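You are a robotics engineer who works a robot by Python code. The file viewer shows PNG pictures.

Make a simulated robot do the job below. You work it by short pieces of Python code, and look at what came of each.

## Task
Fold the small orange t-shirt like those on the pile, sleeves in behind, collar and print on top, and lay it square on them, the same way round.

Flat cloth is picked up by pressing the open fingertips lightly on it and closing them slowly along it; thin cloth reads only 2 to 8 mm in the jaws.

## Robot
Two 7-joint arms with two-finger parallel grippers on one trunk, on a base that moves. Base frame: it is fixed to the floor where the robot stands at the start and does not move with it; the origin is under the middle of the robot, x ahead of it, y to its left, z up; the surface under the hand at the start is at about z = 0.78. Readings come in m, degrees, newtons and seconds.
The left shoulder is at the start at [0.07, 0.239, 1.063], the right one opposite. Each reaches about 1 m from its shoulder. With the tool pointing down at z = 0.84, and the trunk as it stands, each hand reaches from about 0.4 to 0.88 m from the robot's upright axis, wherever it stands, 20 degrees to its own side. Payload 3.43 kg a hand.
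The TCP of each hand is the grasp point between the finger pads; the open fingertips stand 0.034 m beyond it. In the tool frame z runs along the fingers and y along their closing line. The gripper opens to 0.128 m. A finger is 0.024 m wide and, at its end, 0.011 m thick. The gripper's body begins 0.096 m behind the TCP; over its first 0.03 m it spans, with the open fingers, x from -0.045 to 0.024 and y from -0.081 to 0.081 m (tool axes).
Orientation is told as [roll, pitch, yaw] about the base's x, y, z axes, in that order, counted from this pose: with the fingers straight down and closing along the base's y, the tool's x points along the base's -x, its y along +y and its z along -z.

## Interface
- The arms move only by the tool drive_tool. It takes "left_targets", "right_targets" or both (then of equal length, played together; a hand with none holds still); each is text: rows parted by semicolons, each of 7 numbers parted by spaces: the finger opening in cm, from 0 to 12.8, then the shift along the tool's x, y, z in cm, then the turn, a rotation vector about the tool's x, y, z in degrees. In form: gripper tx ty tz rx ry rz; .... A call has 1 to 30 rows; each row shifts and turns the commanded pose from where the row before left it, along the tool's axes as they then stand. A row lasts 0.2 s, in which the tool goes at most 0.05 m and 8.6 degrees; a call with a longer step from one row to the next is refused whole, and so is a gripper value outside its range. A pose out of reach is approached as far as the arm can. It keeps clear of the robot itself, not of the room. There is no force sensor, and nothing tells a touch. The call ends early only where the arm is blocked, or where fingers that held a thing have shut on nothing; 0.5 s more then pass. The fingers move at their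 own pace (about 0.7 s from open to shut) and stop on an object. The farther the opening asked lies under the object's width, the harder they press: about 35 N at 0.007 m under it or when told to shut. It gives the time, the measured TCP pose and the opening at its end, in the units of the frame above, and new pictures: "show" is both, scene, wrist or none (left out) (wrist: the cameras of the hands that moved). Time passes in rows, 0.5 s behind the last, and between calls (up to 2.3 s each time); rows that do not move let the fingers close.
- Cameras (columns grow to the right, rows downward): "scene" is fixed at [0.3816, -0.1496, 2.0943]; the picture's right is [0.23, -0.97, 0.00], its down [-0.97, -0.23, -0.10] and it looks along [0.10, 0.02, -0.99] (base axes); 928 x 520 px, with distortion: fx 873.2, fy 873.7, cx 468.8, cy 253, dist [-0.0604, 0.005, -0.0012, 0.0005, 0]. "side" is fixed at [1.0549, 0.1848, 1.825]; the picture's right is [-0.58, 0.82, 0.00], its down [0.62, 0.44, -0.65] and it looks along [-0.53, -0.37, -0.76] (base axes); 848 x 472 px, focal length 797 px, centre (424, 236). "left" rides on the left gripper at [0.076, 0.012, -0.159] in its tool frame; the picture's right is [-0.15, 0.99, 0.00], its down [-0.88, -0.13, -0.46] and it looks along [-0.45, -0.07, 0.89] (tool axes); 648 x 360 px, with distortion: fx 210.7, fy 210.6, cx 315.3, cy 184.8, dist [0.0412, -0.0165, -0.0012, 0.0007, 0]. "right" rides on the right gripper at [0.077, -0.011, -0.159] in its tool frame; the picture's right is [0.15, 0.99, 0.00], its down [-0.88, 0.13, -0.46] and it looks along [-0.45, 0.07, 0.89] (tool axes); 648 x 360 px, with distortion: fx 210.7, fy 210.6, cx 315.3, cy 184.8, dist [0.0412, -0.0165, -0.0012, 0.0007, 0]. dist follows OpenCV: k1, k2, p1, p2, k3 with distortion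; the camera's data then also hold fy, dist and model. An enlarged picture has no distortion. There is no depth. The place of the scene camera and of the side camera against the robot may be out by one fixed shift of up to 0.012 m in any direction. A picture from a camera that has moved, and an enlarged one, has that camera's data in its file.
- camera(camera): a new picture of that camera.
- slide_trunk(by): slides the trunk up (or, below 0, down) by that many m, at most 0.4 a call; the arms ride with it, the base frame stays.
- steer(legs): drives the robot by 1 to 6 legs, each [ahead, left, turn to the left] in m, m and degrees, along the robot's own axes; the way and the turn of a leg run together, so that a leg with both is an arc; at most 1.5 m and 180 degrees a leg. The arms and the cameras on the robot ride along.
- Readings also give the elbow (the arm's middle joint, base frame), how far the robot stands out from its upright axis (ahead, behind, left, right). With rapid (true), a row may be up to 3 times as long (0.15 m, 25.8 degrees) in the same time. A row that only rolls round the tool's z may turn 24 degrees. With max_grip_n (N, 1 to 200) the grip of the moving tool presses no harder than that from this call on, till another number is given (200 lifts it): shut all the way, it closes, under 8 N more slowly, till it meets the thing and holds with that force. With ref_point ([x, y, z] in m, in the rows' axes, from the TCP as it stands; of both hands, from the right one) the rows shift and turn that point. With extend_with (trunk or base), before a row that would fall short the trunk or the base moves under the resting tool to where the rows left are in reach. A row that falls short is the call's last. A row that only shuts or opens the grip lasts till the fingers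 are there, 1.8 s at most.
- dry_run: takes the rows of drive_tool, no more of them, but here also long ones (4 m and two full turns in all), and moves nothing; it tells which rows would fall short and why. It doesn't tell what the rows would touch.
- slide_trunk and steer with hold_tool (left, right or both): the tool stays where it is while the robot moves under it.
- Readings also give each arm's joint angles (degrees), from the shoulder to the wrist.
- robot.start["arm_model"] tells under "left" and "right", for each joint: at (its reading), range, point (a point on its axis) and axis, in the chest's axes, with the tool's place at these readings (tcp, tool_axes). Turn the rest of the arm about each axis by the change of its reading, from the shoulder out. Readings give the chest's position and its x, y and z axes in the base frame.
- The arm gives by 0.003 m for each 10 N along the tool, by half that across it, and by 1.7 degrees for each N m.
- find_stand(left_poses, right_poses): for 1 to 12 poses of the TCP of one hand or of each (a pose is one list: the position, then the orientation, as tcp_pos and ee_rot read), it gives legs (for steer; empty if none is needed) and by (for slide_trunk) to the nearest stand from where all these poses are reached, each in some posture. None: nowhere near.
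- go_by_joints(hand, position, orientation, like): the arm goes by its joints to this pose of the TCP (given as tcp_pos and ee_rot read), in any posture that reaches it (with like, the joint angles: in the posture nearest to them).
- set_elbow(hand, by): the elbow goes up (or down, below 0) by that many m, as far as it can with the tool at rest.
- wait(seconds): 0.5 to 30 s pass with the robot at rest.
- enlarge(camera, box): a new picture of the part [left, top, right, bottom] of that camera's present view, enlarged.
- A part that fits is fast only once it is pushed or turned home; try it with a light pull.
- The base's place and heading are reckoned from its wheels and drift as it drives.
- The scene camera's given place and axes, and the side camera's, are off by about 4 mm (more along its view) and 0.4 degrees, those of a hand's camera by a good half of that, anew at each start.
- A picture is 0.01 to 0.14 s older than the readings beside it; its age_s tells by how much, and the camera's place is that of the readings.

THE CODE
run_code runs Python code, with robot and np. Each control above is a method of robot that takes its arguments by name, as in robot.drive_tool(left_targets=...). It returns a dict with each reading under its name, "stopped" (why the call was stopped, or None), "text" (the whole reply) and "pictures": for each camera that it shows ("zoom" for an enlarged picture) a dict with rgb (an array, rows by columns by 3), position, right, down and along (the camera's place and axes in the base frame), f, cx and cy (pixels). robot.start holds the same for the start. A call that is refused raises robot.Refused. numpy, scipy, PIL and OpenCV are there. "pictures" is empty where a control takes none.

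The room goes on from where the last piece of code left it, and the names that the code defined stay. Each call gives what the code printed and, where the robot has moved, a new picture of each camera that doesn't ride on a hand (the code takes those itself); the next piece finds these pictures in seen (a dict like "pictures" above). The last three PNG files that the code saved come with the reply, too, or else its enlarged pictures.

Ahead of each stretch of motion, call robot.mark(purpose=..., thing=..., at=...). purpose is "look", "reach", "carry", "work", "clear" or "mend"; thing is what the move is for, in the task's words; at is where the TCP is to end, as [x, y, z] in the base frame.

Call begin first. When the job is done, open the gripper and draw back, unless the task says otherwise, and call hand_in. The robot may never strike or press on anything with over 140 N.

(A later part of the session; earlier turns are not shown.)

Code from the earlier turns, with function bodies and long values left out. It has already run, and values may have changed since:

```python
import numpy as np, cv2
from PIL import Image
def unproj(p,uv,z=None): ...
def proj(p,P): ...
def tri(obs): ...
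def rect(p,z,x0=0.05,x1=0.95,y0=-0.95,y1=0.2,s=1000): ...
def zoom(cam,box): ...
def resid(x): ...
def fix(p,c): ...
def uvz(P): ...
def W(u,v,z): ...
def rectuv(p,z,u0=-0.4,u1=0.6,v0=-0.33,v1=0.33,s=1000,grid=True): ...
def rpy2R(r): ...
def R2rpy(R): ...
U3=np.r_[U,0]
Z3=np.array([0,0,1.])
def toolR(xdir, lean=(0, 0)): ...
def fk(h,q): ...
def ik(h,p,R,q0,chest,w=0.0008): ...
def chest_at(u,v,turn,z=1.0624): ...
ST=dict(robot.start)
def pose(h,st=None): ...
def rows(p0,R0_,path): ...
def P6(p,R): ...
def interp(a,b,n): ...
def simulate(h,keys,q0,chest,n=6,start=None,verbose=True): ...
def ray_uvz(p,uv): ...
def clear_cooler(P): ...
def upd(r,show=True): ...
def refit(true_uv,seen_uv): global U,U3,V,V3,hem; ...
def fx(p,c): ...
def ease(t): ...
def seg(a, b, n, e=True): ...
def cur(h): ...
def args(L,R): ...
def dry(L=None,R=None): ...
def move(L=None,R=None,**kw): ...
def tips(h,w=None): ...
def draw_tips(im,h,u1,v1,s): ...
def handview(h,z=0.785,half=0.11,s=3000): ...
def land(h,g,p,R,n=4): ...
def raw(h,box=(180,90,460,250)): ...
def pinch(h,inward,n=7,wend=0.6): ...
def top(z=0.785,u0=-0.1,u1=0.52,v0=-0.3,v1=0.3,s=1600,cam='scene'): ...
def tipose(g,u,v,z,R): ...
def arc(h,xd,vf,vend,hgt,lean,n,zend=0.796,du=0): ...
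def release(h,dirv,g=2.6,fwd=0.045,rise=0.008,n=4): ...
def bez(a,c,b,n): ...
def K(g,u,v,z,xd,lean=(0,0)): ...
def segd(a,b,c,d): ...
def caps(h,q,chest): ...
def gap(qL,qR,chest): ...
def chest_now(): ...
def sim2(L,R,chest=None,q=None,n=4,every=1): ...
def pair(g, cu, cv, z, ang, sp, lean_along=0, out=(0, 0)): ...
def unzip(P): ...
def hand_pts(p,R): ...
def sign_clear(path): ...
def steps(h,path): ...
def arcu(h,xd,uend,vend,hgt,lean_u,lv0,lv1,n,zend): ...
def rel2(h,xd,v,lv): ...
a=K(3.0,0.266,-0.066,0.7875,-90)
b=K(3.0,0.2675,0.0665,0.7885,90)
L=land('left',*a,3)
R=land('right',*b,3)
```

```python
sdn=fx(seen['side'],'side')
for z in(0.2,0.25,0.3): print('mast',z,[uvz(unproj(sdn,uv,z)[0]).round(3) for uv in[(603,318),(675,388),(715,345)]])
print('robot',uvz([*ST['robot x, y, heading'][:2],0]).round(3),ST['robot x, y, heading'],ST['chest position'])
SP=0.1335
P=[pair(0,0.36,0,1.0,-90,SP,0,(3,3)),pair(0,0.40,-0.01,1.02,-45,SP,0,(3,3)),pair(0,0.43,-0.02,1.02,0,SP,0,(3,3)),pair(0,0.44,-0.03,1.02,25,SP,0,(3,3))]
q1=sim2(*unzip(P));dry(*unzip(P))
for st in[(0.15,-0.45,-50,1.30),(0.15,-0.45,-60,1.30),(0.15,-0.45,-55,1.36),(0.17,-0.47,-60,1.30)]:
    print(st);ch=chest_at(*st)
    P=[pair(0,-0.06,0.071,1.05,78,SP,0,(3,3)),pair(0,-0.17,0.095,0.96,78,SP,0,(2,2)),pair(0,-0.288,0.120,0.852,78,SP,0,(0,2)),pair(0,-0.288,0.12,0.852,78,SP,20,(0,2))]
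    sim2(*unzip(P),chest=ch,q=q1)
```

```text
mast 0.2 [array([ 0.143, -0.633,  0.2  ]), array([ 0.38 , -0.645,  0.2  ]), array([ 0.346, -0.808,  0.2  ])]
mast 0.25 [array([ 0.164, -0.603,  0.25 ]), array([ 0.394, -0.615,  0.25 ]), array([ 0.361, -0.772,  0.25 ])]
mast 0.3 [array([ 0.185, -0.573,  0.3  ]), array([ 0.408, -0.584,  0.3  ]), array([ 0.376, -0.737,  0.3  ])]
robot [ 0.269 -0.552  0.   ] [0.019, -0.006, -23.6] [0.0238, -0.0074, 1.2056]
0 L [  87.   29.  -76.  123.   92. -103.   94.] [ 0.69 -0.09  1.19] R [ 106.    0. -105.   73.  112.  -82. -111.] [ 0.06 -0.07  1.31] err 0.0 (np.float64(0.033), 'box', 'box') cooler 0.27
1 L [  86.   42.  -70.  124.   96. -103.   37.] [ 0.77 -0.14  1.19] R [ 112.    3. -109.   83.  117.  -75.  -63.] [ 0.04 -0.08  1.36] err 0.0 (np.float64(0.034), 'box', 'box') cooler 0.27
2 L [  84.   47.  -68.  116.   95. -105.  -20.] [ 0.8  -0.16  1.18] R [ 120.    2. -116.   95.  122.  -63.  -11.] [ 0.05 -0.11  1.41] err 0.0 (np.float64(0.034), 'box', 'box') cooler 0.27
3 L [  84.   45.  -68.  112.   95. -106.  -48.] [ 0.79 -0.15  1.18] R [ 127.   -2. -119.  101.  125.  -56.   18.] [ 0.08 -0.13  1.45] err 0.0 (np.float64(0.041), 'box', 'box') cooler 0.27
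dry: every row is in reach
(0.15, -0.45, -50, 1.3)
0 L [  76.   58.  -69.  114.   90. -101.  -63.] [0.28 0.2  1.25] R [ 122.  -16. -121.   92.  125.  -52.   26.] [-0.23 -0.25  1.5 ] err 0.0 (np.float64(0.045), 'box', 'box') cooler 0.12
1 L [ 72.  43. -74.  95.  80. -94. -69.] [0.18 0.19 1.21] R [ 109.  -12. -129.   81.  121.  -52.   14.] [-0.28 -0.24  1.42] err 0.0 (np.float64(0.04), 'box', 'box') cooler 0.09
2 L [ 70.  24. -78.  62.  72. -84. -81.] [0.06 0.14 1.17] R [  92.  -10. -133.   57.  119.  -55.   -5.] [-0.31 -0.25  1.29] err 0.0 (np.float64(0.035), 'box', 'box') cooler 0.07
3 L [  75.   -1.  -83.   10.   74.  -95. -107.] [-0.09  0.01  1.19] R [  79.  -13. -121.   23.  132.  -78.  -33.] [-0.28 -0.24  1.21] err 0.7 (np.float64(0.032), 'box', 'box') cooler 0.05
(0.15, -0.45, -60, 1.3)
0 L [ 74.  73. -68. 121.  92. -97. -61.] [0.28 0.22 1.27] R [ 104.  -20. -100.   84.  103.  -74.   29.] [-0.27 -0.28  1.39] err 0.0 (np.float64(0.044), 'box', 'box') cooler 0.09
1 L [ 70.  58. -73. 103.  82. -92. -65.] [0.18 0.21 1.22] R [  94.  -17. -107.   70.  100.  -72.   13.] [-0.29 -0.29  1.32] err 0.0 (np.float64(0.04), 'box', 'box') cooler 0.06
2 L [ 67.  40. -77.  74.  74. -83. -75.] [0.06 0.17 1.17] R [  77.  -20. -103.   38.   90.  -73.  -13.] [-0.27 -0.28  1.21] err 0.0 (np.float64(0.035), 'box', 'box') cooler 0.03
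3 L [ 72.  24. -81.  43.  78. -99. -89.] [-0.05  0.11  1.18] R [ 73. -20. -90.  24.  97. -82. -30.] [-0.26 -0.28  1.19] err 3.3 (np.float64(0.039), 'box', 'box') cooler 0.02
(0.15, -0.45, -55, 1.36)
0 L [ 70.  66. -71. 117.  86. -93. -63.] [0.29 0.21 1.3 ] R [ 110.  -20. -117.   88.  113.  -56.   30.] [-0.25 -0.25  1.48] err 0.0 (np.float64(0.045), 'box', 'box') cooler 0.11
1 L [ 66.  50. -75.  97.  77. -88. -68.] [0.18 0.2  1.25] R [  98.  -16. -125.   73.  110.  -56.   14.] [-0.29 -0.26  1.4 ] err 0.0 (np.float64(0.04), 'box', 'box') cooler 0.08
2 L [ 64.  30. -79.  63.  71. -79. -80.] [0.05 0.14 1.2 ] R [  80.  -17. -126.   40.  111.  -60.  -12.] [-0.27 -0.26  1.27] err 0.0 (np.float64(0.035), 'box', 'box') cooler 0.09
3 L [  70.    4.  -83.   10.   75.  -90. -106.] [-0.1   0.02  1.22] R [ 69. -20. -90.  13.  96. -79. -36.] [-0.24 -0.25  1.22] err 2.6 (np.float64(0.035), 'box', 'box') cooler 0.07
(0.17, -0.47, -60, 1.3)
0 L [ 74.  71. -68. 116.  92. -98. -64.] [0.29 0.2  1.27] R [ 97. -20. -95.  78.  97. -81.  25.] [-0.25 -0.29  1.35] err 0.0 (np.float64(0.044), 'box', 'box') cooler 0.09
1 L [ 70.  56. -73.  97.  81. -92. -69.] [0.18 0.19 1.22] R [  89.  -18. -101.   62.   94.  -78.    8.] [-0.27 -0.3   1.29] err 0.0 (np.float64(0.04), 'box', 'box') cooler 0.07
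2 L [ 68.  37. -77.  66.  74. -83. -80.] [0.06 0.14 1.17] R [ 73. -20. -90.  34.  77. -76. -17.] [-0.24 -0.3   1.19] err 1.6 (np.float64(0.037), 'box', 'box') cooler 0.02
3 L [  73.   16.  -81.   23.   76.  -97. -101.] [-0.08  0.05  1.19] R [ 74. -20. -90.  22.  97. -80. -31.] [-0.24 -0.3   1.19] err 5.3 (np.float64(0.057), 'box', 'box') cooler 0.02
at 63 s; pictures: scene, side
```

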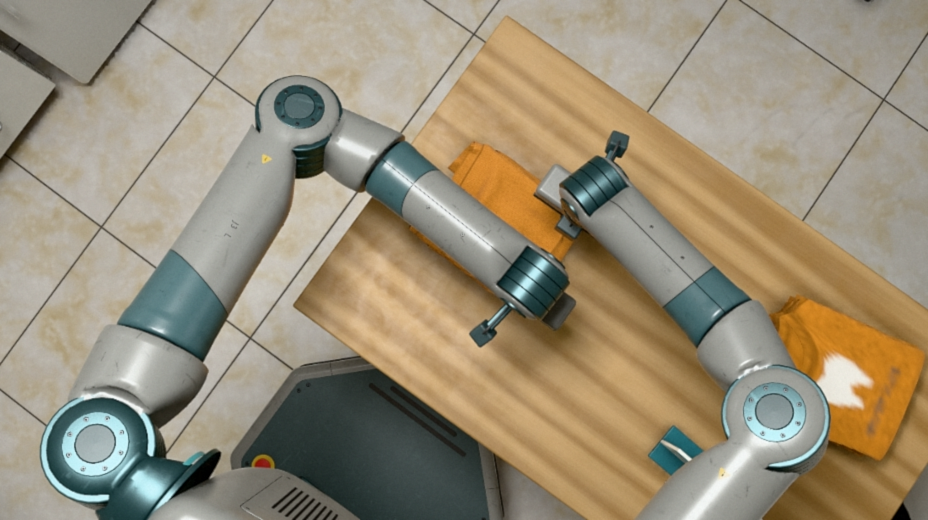

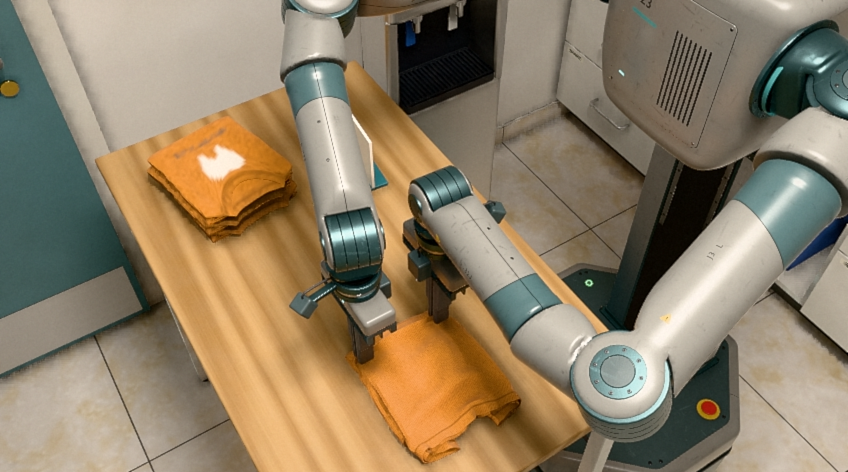

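```python
for st in[(0.12,-0.41,-45,1.32),(0.12,-0.41,-52,1.32),(0.13,-0.40,-55,1.34)]:
    print(st);ch=chest_at(*st)
    P=[pair(0,-0.06,0.071,1.05,78,SP,0,(3,3)),pair(0,-0.17,0.095,0.96,78,SP,0,(2,2)),pair(0,-0.288,0.120,0.852,78,SP,0,(0,2)),pair(0,-0.288,0.12,0.852,78,SP,25,(0,2)),pair(0,-0.31,0.125,0.87,78,SP,20,(0,2))]
    sim2(*unzip(P),chest=ch,q=q1)
P=[]
for t in np.linspace(0,1,15)[1:]:
    s=0.5*t+0.5*ease(t)
    P.append(pair(0,0.2548+0.095*s**1.5,0.00025,0.788+0.262*s,-90,SP,0,(3*s,3*s)))
L,R=unzip(P)
robot.mark(purpose='carry',thing='small orange t-shirt, folded, to the pile',at=[float(x) for x in W(-0.274,0.185,0.885)])
if 'every row' in dry(L,R):
    r=move(L,R)
    Image.fromarray(np.hstack([raw('left',(140,40,500,300)),raw('right',(140,40,500,300))])).save('a.png')
    Image.fromarray(zoom('side',[320,220,620,470])['rgb']).save('b.png')
```

```text
(0.12, -0.41, -45, 1.32)
0 L [ 75.  53. -70. 120.  88. -99. -58.] [0.28 0.23 1.26] R [ 125.  -14. -125.  105.  121.  -43.   38.] [-0.25 -0.2   1.54] err 0.0 (np.float64(0.044), 'box', 'box') cooler 0.12
1 L [ 71.  39. -76. 100.  78. -94. -64.] [0.18 0.22 1.21] R [ 113.   -9. -135.   96.  116.  -42.   27.] [-0.31 -0.19  1.46] err 0.0 (np.float64(0.04), 'box', 'box') cooler 0.09
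2 L [ 68.  21. -80.  69.  70. -84. -76.] [0.06 0.17 1.17] R [  97.   -3. -139.   76.  115.  -43.    9.] [-0.36 -0.2   1.35] err 0.0 (np.float64(0.035), 'box', 'box') cooler 0.07
3 L [  72.   -8.  -86.   10.   74.  -97. -104.] [-0.1   0.03  1.2 ] R [  83.    3. -122.   52.  133.  -66.  -23.] [-0.39 -0.23  1.25] err 0.9 (np.float64(0.032), 'box', 'box') cooler 0.04
4 L [  74.   -8.  -83.   10.   73.  -95. -105.] [-0.11  0.03  1.21] R [  87.    4. -124.   55.  131.  -64.  -20.] [-0.4  -0.23  1.28] err 0.4 (np.float64(0.032), 'box', 'box') cooler 0.03
(0.12, -0.41, -52, 1.32)
0 L [ 73.  64. -69. 125.  90. -97. -56.] [0.28 0.24 1.27] R [ 123.  -19. -120.  100.  121.  -47.   35.] [-0.25 -0.22  1.52] err 0.0 (np.float64(0.045), 'box', 'box') cooler 0.12
1 L [ 69.  49. -75. 106.  78. -92. -61.] [0.18 0.24 1.22] R [ 110.  -14. -130.   89.  116.  -47.   22.] [-0.31 -0.21  1.44] err 0.0 (np.float64(0.04), 'box', 'box') cooler 0.09
2 L [ 66.  32. -79.  77.  71. -84. -72.] [0.06 0.19 1.17] R [  94.  -10. -135.   68.  115.  -49.    4.] [-0.35 -0.22  1.33] err 0.0 (np.float64(0.035), 'box', 'box') cooler 0.06
3 L [  71.   10.  -84.   35.   76. -101.  -91.] [-0.08  0.11  1.18] R [  80.   -8. -119.   38.  132.  -73.  -28.] [-0.35 -0.23  1.23] err 0.0 (np.float64(0.034), 'box', 'box') cooler 0.06
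4 L [ 72.  12. -82.  39.  76. -99. -89.] [-0.07  0.12  1.2 ] R [  83.   -7. -121.   42.  130.  -71.  -25.] [-0.36 -0.24  1.26] err 0.0 (np.float64(0.034), 'box', 'box') cooler 0.05
(0.13, -0.4, -55, 1.34)
0 L [ 71.  66. -70. 127.  88. -95. -54.] [0.28 0.26 1.28] R [ 120.  -20. -119.   99.  117.  -47.   35.] [-0.25 -0.22  1.52] err 0.0 (np.float64(0.045), 'box', 'box') cooler 0.13
1 L [ 67.  52. -75. 108.  77. -90. -59.] [0.17 0.25 1.23] R [ 107.  -15. -129.   88.  113.  -47.   22.] [-0.3  -0.22  1.44] err 0.0 (np.float64(0.04), 'box', 'box') cooler 0.09
2 L [ 64.  34. -79.  78.  70. -82. -70.] [0.06 0.2  1.18] R [  90.  -12. -133.   64.  113.  -50.    1.] [-0.34 -0.23  1.32] err 0.0 (np.float64(0.035), 'box', 'box') cooler 0.07
3 L [  69.   13.  -83.   37.   77. -100.  -89.] [-0.07  0.12  1.19] R [  75.  -14. -118.   27.  130.  -77.  -34.] [-0.31 -0.22  1.22] err 0.0 (np.float64(0.034), 'box', 'box') cooler 0.06
4 L [ 70.  15. -82.  41.  77. -98. -87.] [-0.07  0.13  1.2 ] R [  79.  -12. -120.   33.  128.  -74.  -30.] [-0.33 -0.23  1.25] err 0.0 (np.float64(0.034), 'box', 'box') cooler 0.07
dry: every row is in reach
stopped: None t 66.5
left uvz [ 0.3511 -0.0705  1.0848] rot [-0.1, -2.8, -22.9] w 0.0027 q [98.3, 28.8, -79.3, 121.3, 101.0, -98.9, 94.4] elb [ 0.68 -0.09  1.26]
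right uvz [0.3496 0.0688 1.083 ] rot [0.1, -2.7, 157.0] w 0.0027 q [110.6, 1.2, -103.8, 73.6, 115.9, -84.8, -112.2] elb [ 0.05 -0.08  1.34]
left meas-cmd mm (u,v,z) [ 1.3 -2.2  0.8] deg 0.30
right meas-cmd mm (u,v,z) [-0.2 -0.  -1. ] deg 0.33
at 67 s; pictures: scene, side, a.png, b.png
```

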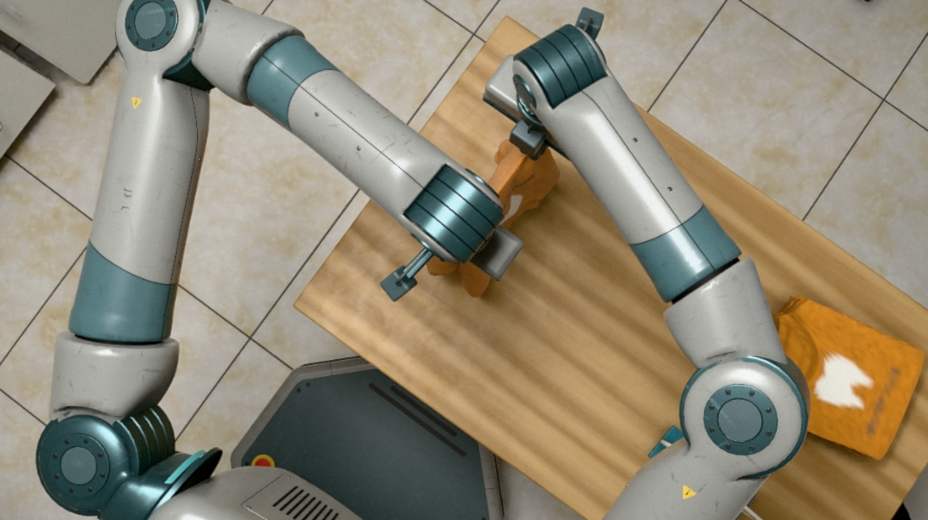

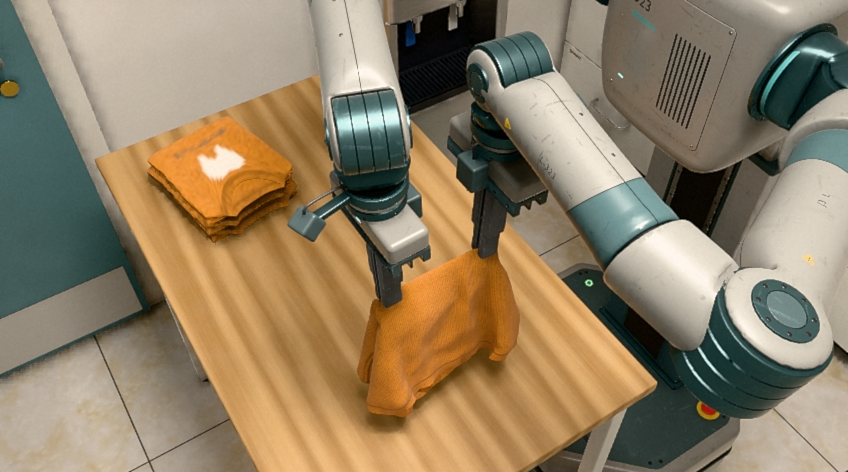

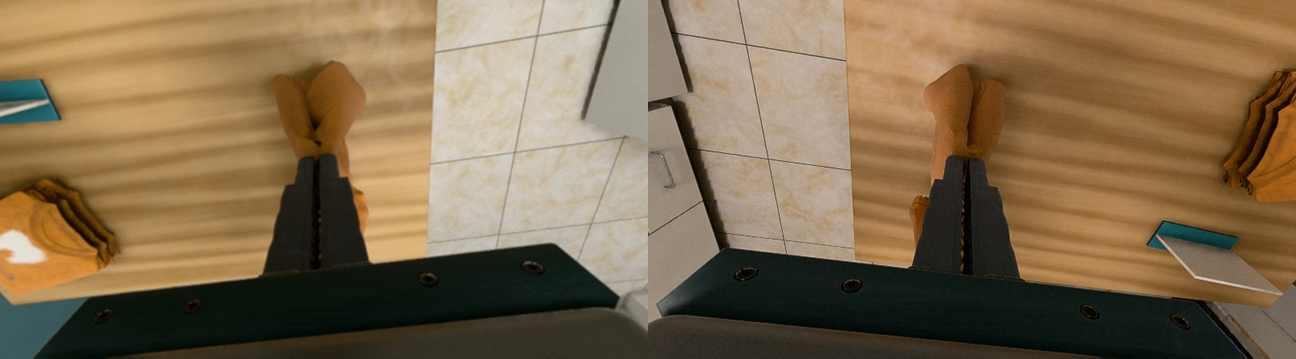

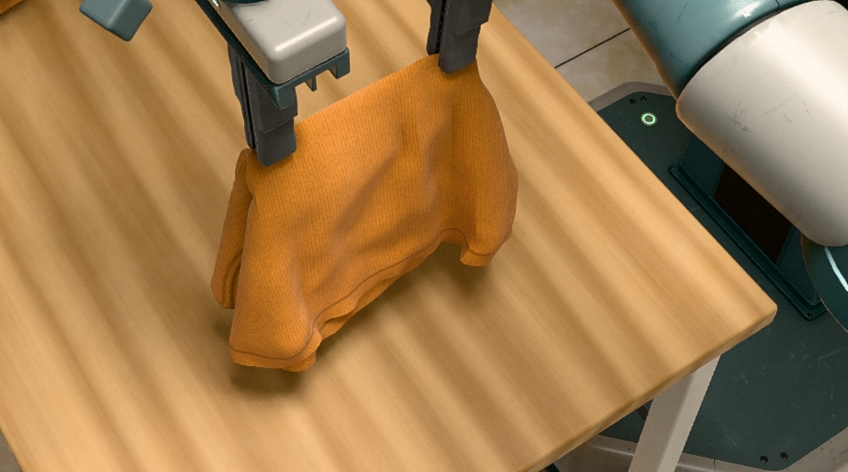

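```python
za=fx(zoom('side',[320,220,620,470]),'side');zb=fx(zoom('scene',[400,110,600,320]),'scene')
zl=zoom('left',[260,70,390,180]);zr_=zoom('right',[260,70,390,180])
def onplane_u(p,uv,u):
    o=uvz(p['position']);d=ray_uvz(p,uv);return o+d*(u-o[0])/d[0]
for n,uv in {'hem far corner':(232,360),'hem near':(492,262),'near bulge':(517,195),'shoulder far':(218,305),'hem mid':(380,280)}.items():
    print(n,[onplane_u(za,uv,u).round(3) for u in(0.32,0.35,0.38)])
Image.fromarray(zb['rgb']).save('a.png');Image.fromarray(np.hstack([zl['rgb'],zr_['rgb']])).save('b.png')
```

```text
hem far corner [array([0.32 , 0.1  , 0.753]), array([0.35 , 0.113, 0.815]), array([0.38 , 0.127, 0.877])]
hem near [array([ 0.32 , -0.162,  0.67 ]), array([ 0.35 , -0.133,  0.736]), array([ 0.38 , -0.104,  0.803])]
near bulge [array([ 0.32 , -0.179,  0.762]), array([ 0.35 , -0.149,  0.823]), array([ 0.38 , -0.12 ,  0.885])]
shoulder far [array([0.32 , 0.106, 0.845]), array([0.35 , 0.119, 0.901]), array([0.38 , 0.132, 0.958])]
hem mid [array([ 0.32 , -0.04 ,  0.748]), array([ 0.35 , -0.019,  0.811]), array([0.38 , 0.003, 0.873])]
at 67 s; pictures: a.png, b.png
```

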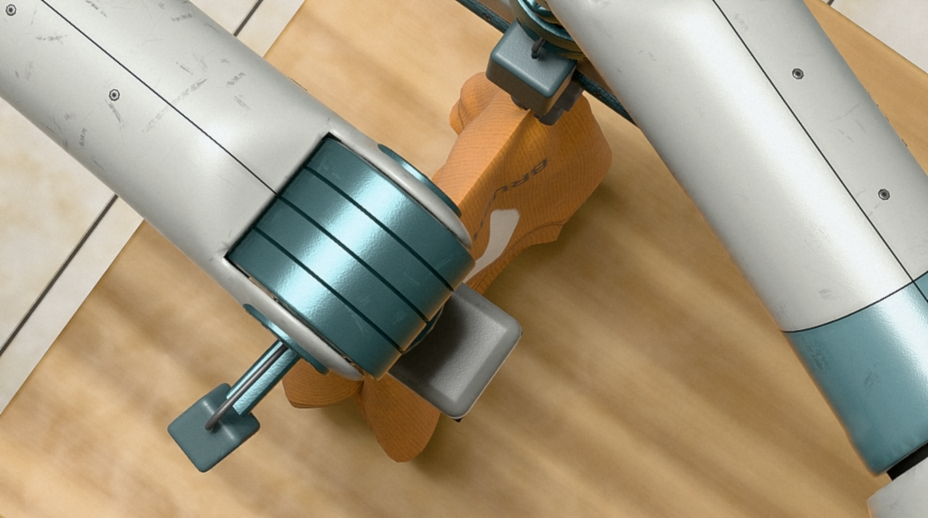

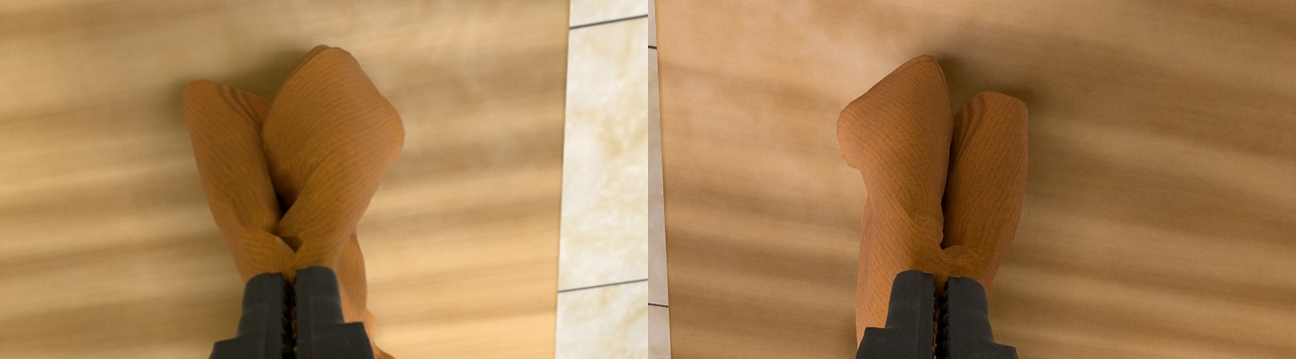

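```python
for n,o in {'collar half near':[(zb,(402,462)),(zl,(190,82))],'collar half far':[(zb,(612,150)),(zr_,(1020-648,95))],'hem near':[(zb,(284,398)),(zl,(325,46))],'hem far':[(za,(232,352)),(zr_,(935-648,56))],'sh far':[(za,(215,300)),(zr_,(1020-648,95))],'near bulge':[(za,(517,195)),(zl,(402,125))]}.items():
    X,e=tri(o);print(n,uvz(X).round(3),e)
Image.fromarray(top(0.85,0.2,0.5,-0.17,0.17,2400)).save('a.png')
Image.fromarray(zoom('side',[345,280,445,425])['rgb']).save('b.png')
```

```text
collar half near [ 0.305 -0.112  0.85 ] [0.0014, 0.0014]
collar half far [0.314 0.107 0.858] [0.0023, 0.0023]
hem near [ 0.375 -0.125  0.918] [0.0023, 0.0023]
hem far [0.362 0.117 0.851] [0.0003, 0.0003]
sh far [0.315 0.105 0.843] [0.0005, 0.0005]
near bulge [ 0.403 -0.094  0.934] [0.0019, 0.0019]
at 67 s; pictures: a.png, b.png
```

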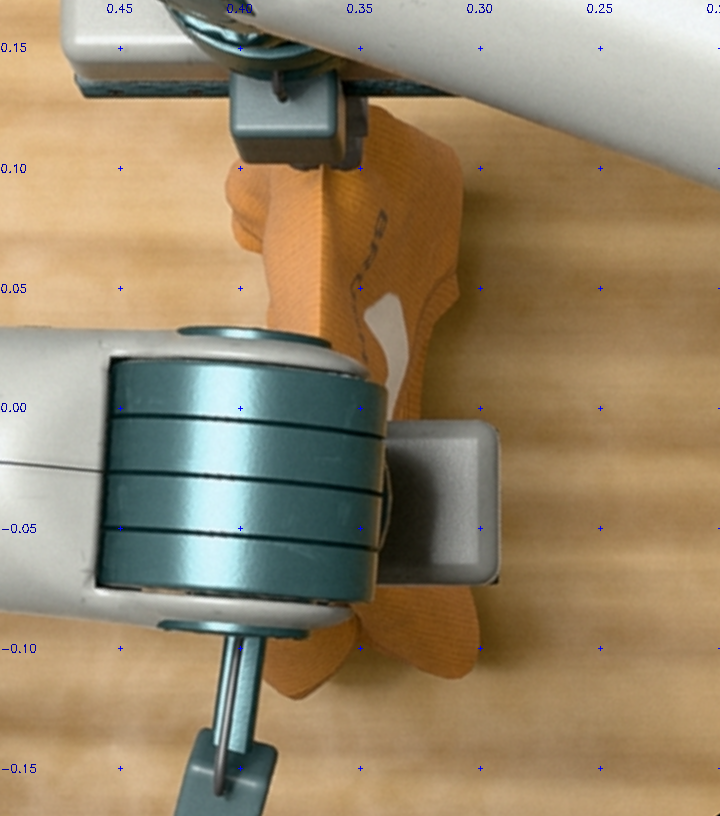

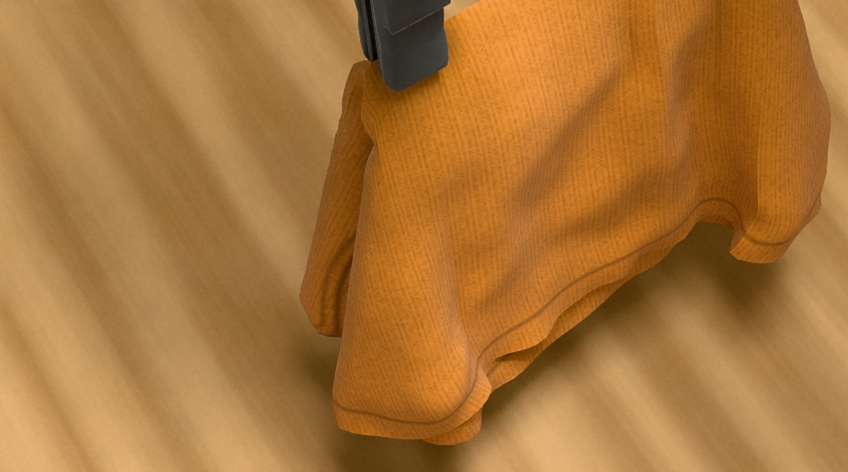

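```python
from scipy.interpolate import PchipInterpolator
def curve(keys,n,e=0.5):
    k=np.array(keys,float);d=np.r_[0,np.cumsum(np.linalg.norm(np.diff(k[:,:3],axis=0),axis=1))];f=PchipInterpolator(d/d[-1],k)
    t=np.linspace(0,1,n+1)[1:];return f((1-e)*t+e*ease(t))
c1=curve([(0.35,0,1.05,0,3),(0.43,0,1.048,5,2),(0.495,0,1.03,10,2)],9,1.0)
c2=curve([(0.495,0,1.03,10,2),(0.483,0,0.998,10,2),(0.455,0,0.975,10,2),(0.39,0,0.928,10,2),(0.32,0,0.865,10,2),(0.262,0,0.816,10,2),(0.238,0,0.801,10,2)],21,0.4)
P=[pair(0,u,v,z,-90,SP,-l,(o,o/2)) for u,v,z,l,o in np.vstack([c1,c2])]
L,R=unzip(P);print(steps('left',L),steps('right',R),uvz(L[8][1]))
robot.mark(purpose='mend',thing='small orange t-shirt: lay it back to tighten the flared side folds',at=[float(x) for x in W(0.235,-0.067,0.835)])
if 'every row' in dry(L,R):
    r=move(L,R)
    Image.fromarray(np.hstack([raw('left',(100,40,540,300)),raw('right',(100,40,540,300))])).save('a.png')
    Image.fromarray(zoom('side',[300,260,580,470])['rgb']).save('b.png')
    Image.fromarray(top(0.795,0.12,0.53,-0.16,0.16,2400)).save('c.png')
```

```text
[0.023 1.661] [0.023 1.662] [ 0.48909716 -0.06793057  1.06346286]
dry: every row is in reach
stopped: None t 74.7
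left uvz [ 0.233  -0.0692  0.8352] rot [10.0, -2.1, -23.0] w 0.0027 q [81.6, 6.8, -101.7, 104.6, 78.1, -90.2, 100.5] elb [ 0.52 -0.06  1.14]
right uvz [0.2315 0.0676 0.8335] rot [-9.9, -1.2, 157.2] w 0.0027 q [92.3, 18.9, -115.2, 90.0, 97.6, -56.8, -113.0] elb [-0.09 -0.07  1.21]
left meas-cmd mm (u,v,z) [ 0.9 -1.2  0.7] deg 0.29
right meas-cmd mm (u,v,z) [-0.6  0.3 -1. ] deg 0.31
at 75 s; pictures: scene, side, a.png, b.png, c.png
```

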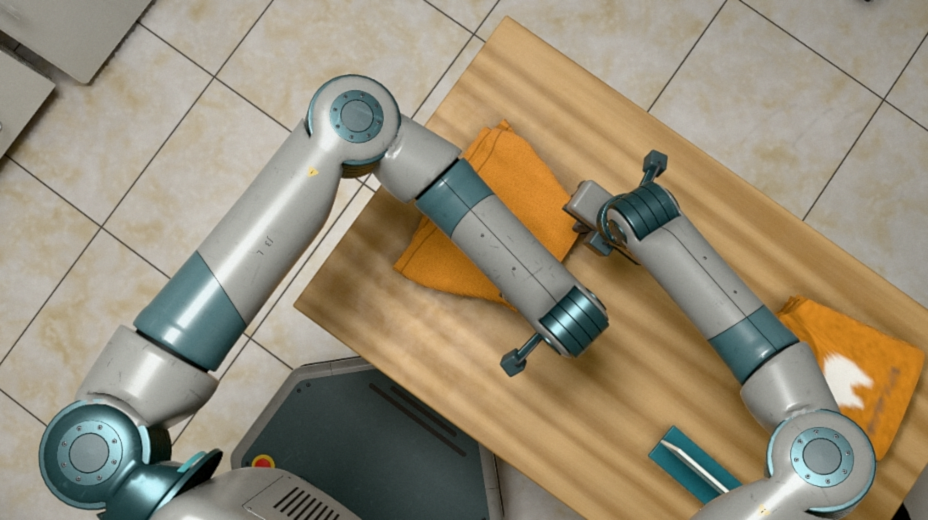

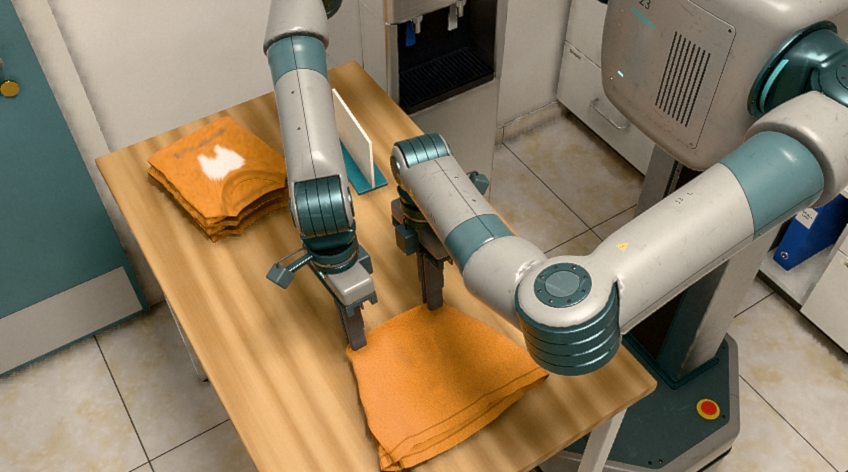

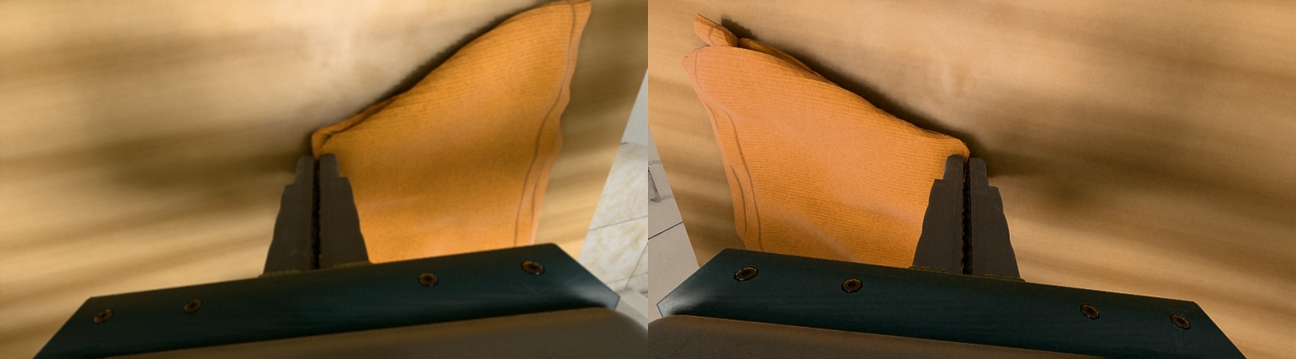

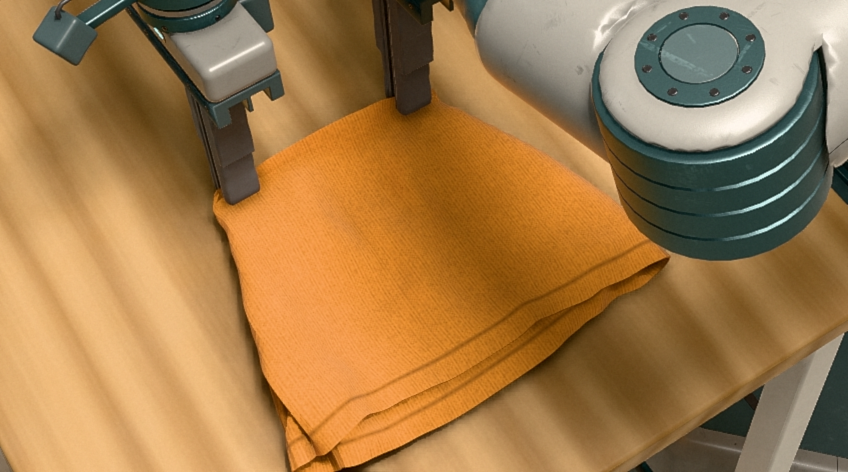

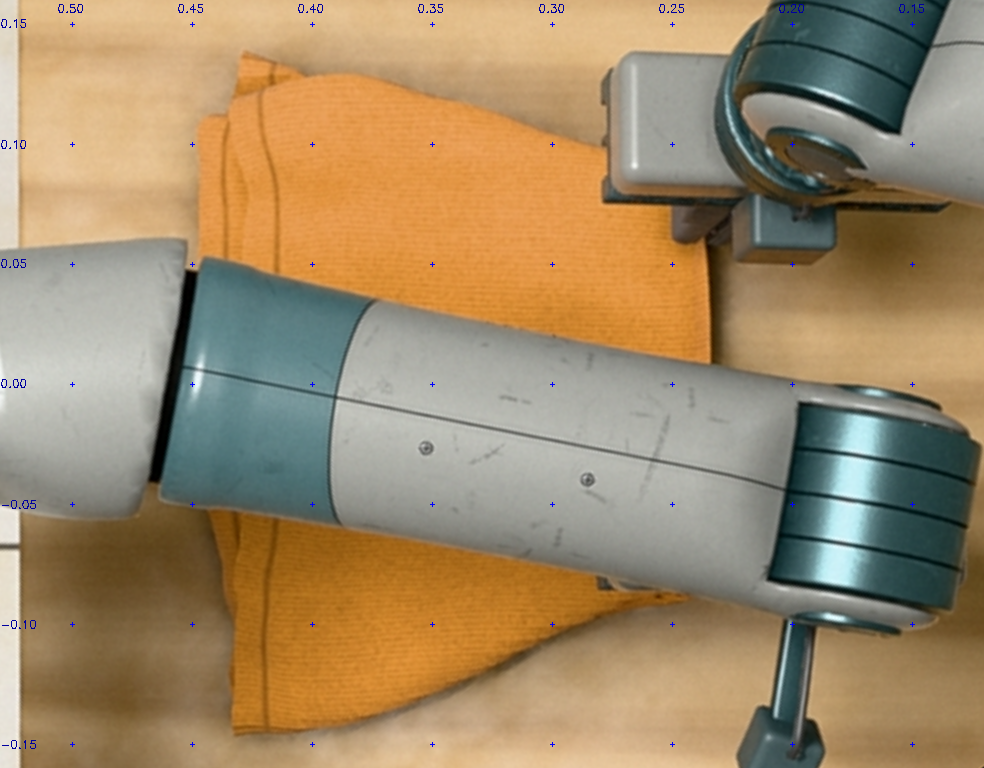

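```python
def rel3(h,xd,tgt):
    g,p,R=cur(h);u0,v0,z0=uvz(p+R[:,2]*0.034)
    P=[(1.4,p,R),(2.4,p+Z3*0.002,R),(3.0,p+Z3*0.008-U3*0.004,R),(3.0,p+Z3*0.028-U3*0.008,R)]
    return P+bez(P[-1],W(0.27,(v0+tgt[1])/2,0.93),K(3.4,*tgt,xd),10)
L=rel3('left',-90,(0.41,-0.125,0.855));R=rel3('right',90,(0.41,0.11,0.855))
print(steps('left',L),steps('right',R))
robot.mark(purpose='mend',thing='small orange t-shirt: open the half fold again by the hem corners',at=[float(x) for x in W(0.41,-0.125,0.82)])
if 'every row' in dry(L,R):
    r=move(L,R)
    Image.fromarray(np.hstack([handview('left',0.793),handview('right',0.793)])).save('a.png')
    Image.fromarray(zoom('side',[300,260,580,470])['rgb']).save('b.png')
    Image.fromarray(np.hstack([raw('left',(180,60,460,250)),raw('right',(180,60,460,250))])).save('c.png')
```

```text
[0.027 1.265] [0.027 1.246]
dry: every row is in reach
stopped: None t 79.1
left uvz [ 0.412  -0.1262  0.8896] rot [0.0, 0.0, -23.0] w 0.0327 q [84.3, 38.6, -97.7, 133.9, 78.7, -85.1, 96.7] elb [ 0.75 -0.13  1.16]
right uvz [0.4106 0.1099 0.8876] rot [0.3, 0.0, 157.1] w 0.0327 q [93.3, -10.4, -111.7, 56.7, 105.1, -73.5, -116.3] elb [ 0.13 -0.07  1.22]
left meas-cmd mm (u,v,z) [ 2.  -1.2  0.6] deg 0.10
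right meas-cmd mm (u,v,z) [ 0.6 -0.1 -1.4] deg 0.36
at 79 s; pictures: scene, side, a.png, b.png, c.png
```

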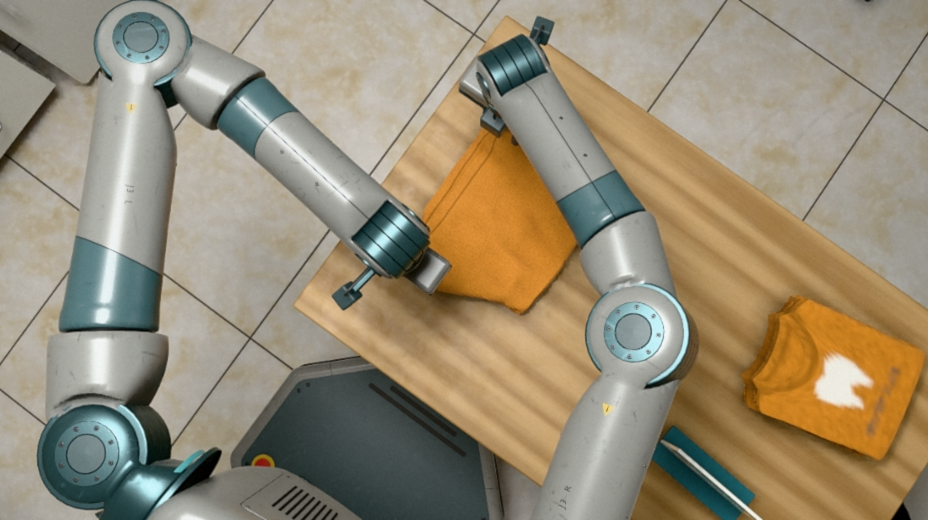

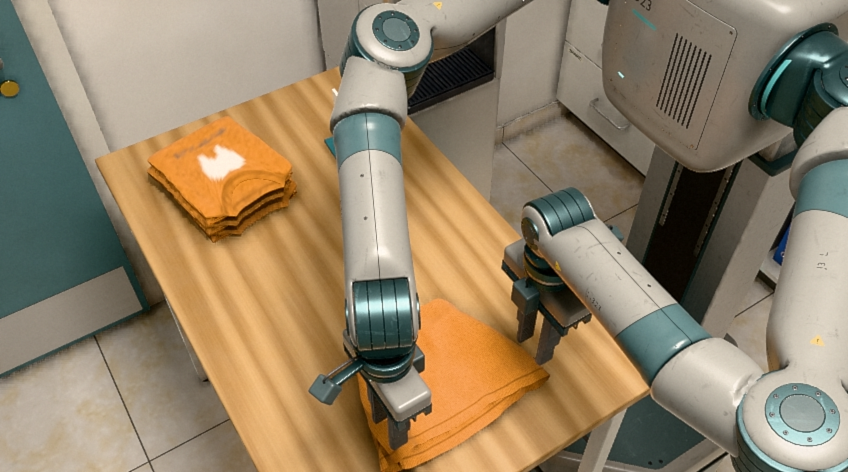

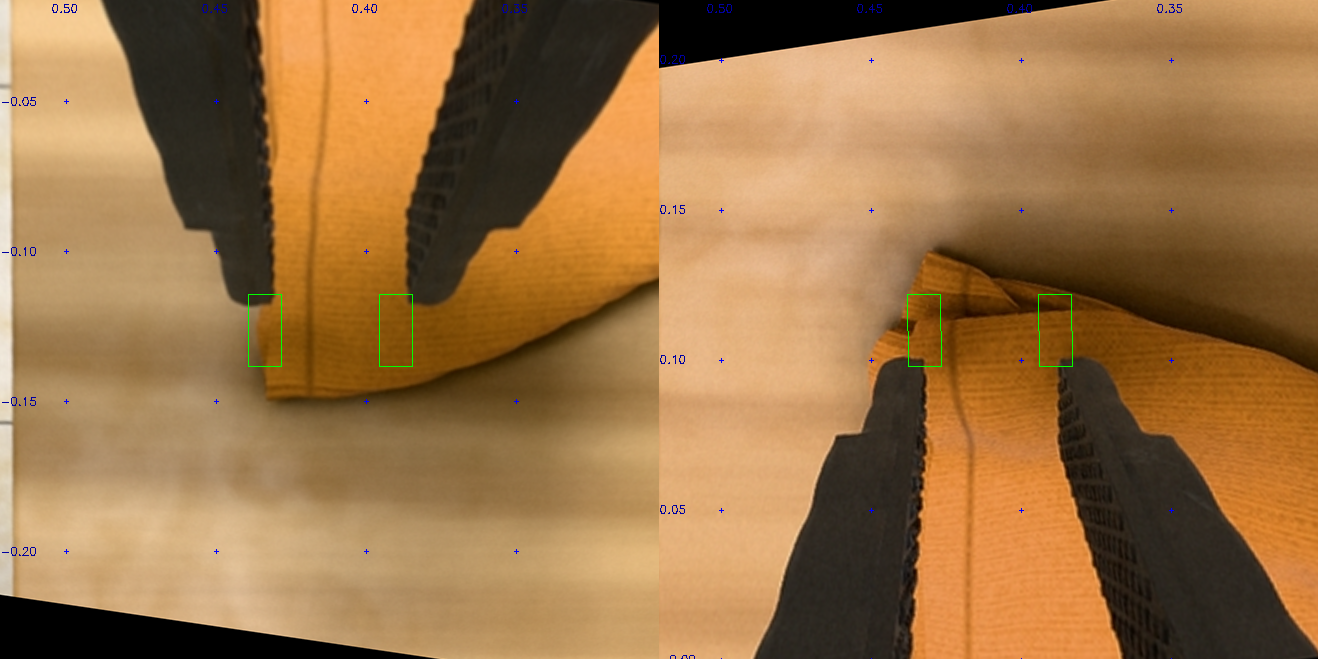

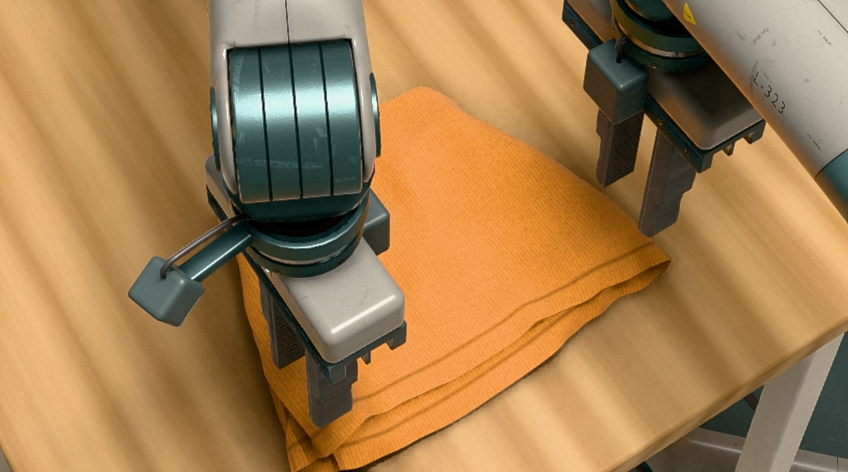

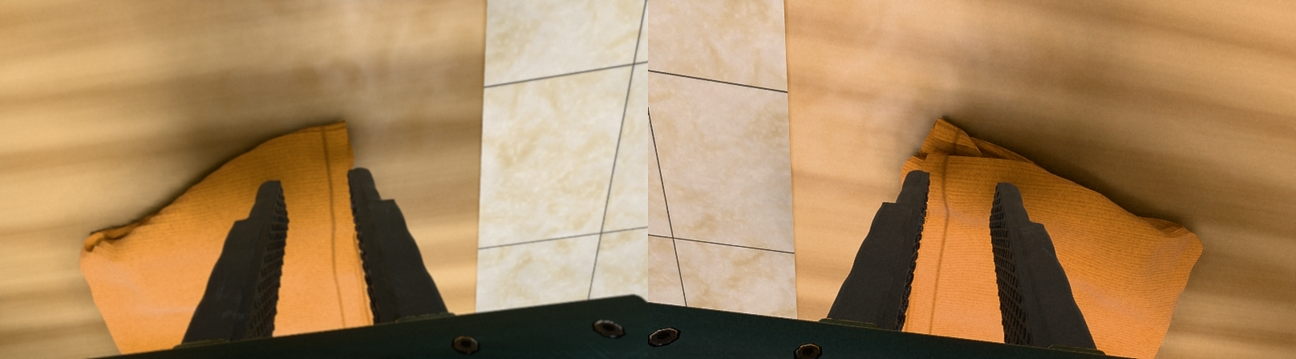

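```python
a=K(3.4,0.409,-0.130,0.780,-90);b=K(3.4,0.4115,0.100,0.787,90)
L=land('left',*a,3);R=land('right',*b,3)
if 'every row' in dry(L,R):
    r=move(L,R)
    Image.fromarray(np.hstack([raw('left'),raw('right')])).save('a.png')
```

```text
dry: every row is in reach
stopped: None t 80.6
left uvz [ 0.4109 -0.132   0.8182] rot [-0.2, -0.3, -22.9] w 0.0323 q [76.8, 38.0, -102.1, 131.0, 68.2, -81.8, 96.3] elb [ 0.74 -0.13  1.12]
right uvz [0.412  0.0999 0.8223] rot [0.4, 0.1, 157.1] w 0.0327 q [88.2, -11.7, -115.3, 55.1, 103.0, -68.9, -115.8] elb [ 0.14 -0.07  1.18]
left meas-cmd mm (u,v,z) [ 1.9 -2.   4.2] deg 0.41
right meas-cmd mm (u,v,z) [ 0.5 -0.1  1.3] deg 0.46
at 81 s; pictures: scene, side, a.png
```

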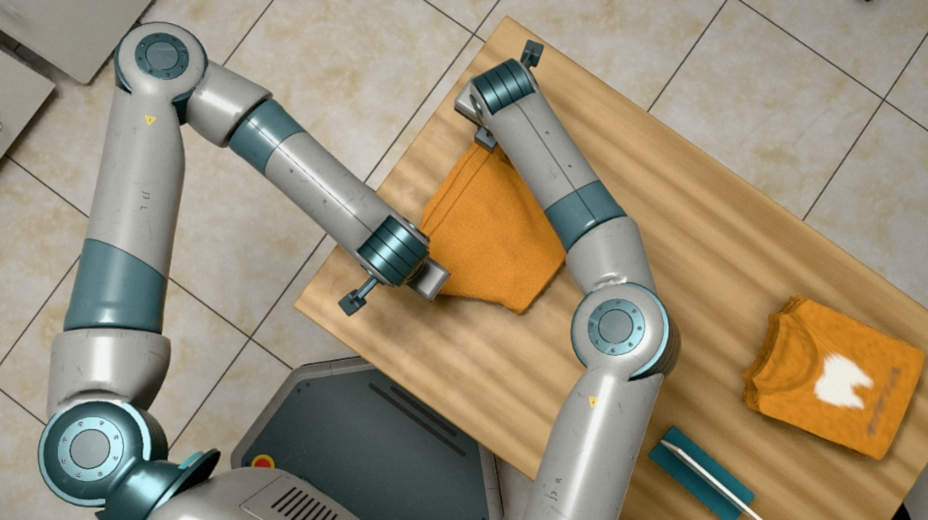

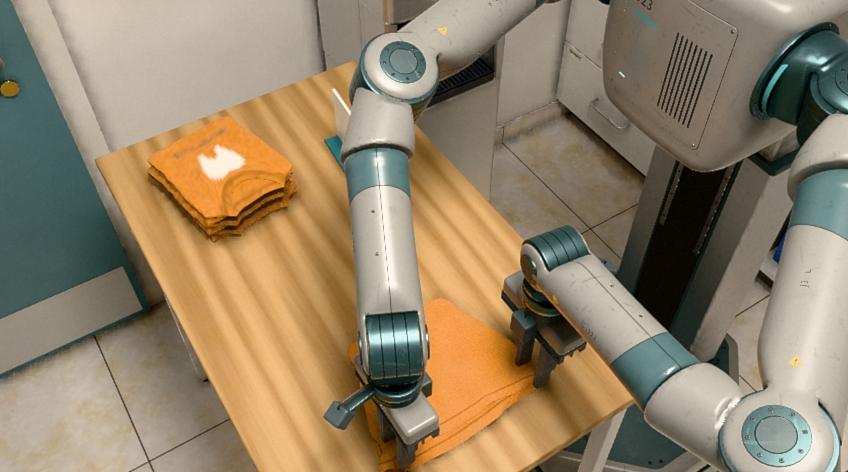

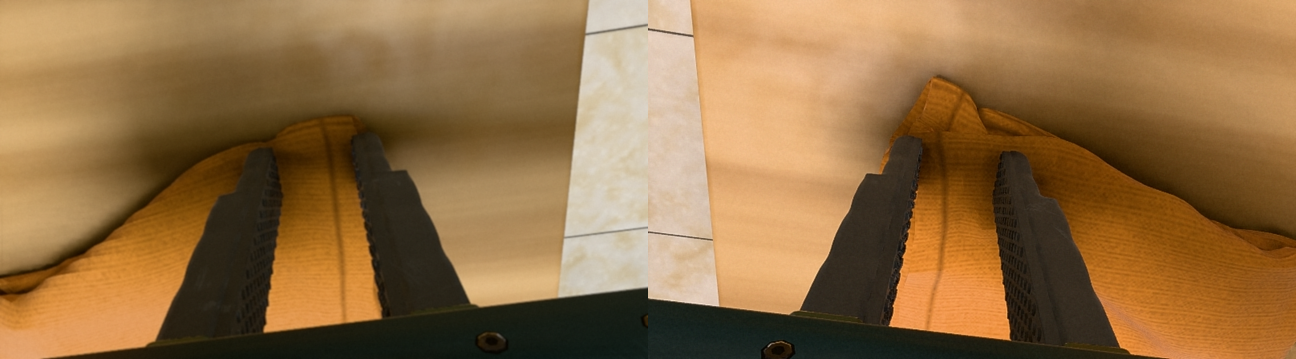

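```python
r=move(pinch('left',-U3*0.7),pinch('right',-U3*0.7))
Image.fromarray(np.hstack([raw('left'),raw('right')])).save('a.png')
```

```text
stopped: None t 82.9
left uvz [ 0.4015 -0.1314  0.8185] rot [-0.1, -0.3, -23.1] w 0.0038 q [76.7, 36.4, -101.8, 130.4, 68.4, -82.4, 97.1] elb [ 0.73 -0.12  1.11]
right uvz [0.4037 0.0997 0.8227] rot [0.1, 0.3, 157.0] w 0.003 q [88.6, -10.0, -115.1, 57.6, 102.2, -68.1, -114.8] elb [ 0.13 -0.07  1.18]
left meas-cmd mm (u,v,z) [ 2.3 -1.4  4.5] deg 0.32
right meas-cmd mm (u,v,z) [ 2.  -0.3  1.7] deg 0.33
at 83 s; pictures: scene, side, a.png
```

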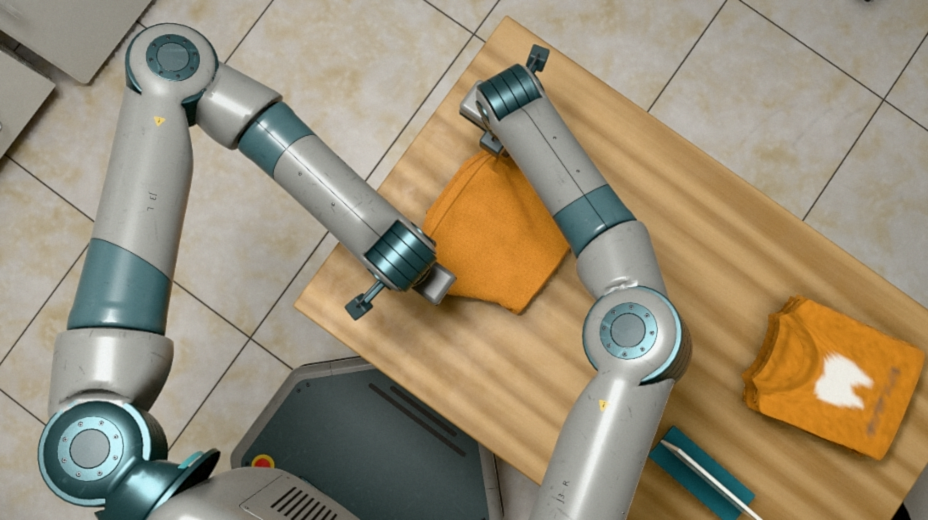

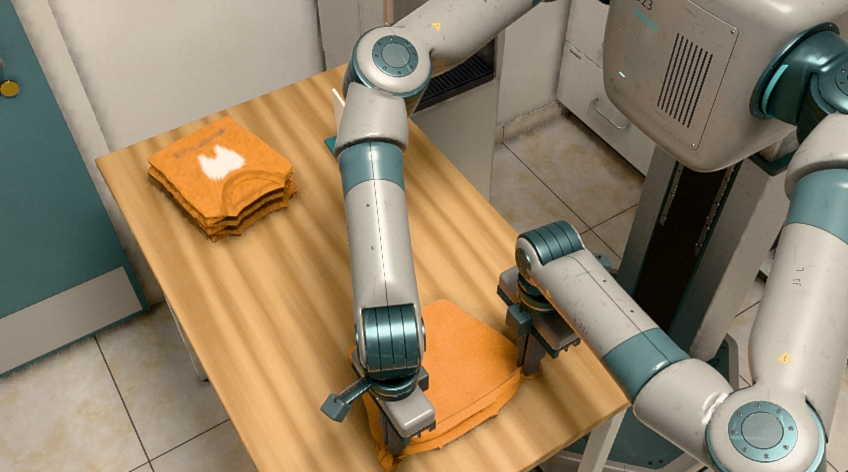

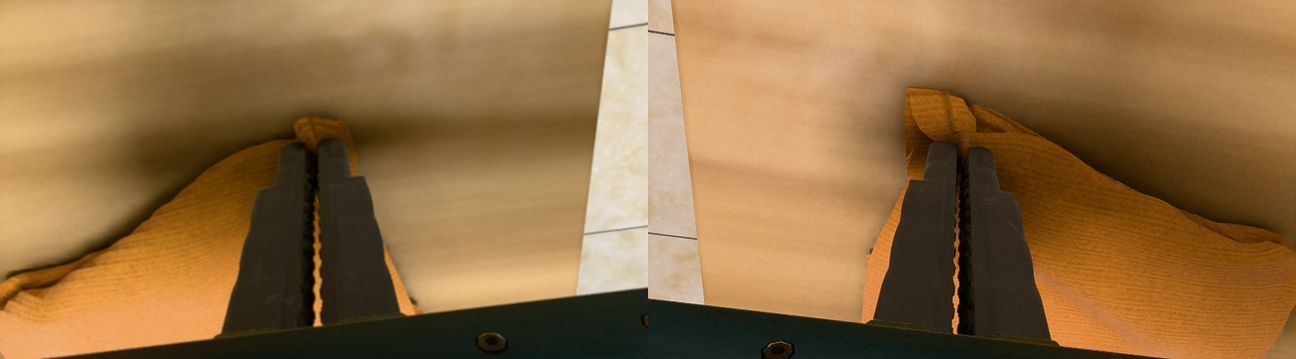

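```python
LA=arcu('left',-90,0.040,-0.145,0.135,-3,0,0,24,0.797);RA=arcu('right',90,0.040,0.087,0.135,-12,0,0,24,0.797)
print(steps('left',LA),sign_clear(LA))
robot.mark(purpose='mend',thing='small orange t-shirt: lay the lower half back out',at=[float(x) for x in W(0.04,-0.145,0.83)])
if 'every row' in dry(LA,RA):
    r=move(LA[:13],RA[:13])
    Image.fromarray(np.hstack([raw('left',(100,40,540,300)),raw('right',(100,40,540,300))])).save('a.png')
    Image.fromarray(zoom('side',[280,230,580,470])['rgb']).save('b.png')
```

```text
[0.025 0.233] 0.021
dry: every row is in reach
stopped: None t 86.3
left uvz [ 0.1955 -0.1395  0.965 ] rot [1.4, 0.1, -23.1] w 0.003 q [90.6, 5.7, -90.5, 117.0, 90.7, -90.7, 111.7] elb [ 0.51 -0.05  1.21]
right uvz [0.1918 0.0928 0.9638] rot [-6.8, -0.1, 157.1] w 0.003 q [103.6, 22.9, -111.3, 90.9, 105.9, -68.1, -117.9] elb [-0.11 -0.09  1.29]
left meas-cmd mm (u,v,z) [ 1.4 -1.2  0.8] deg 0.35
right meas-cmd mm (u,v,z) [-0.3 -0.  -0.2] deg 0.26
at 87 s; pictures: scene, side, a.png, b.png
```

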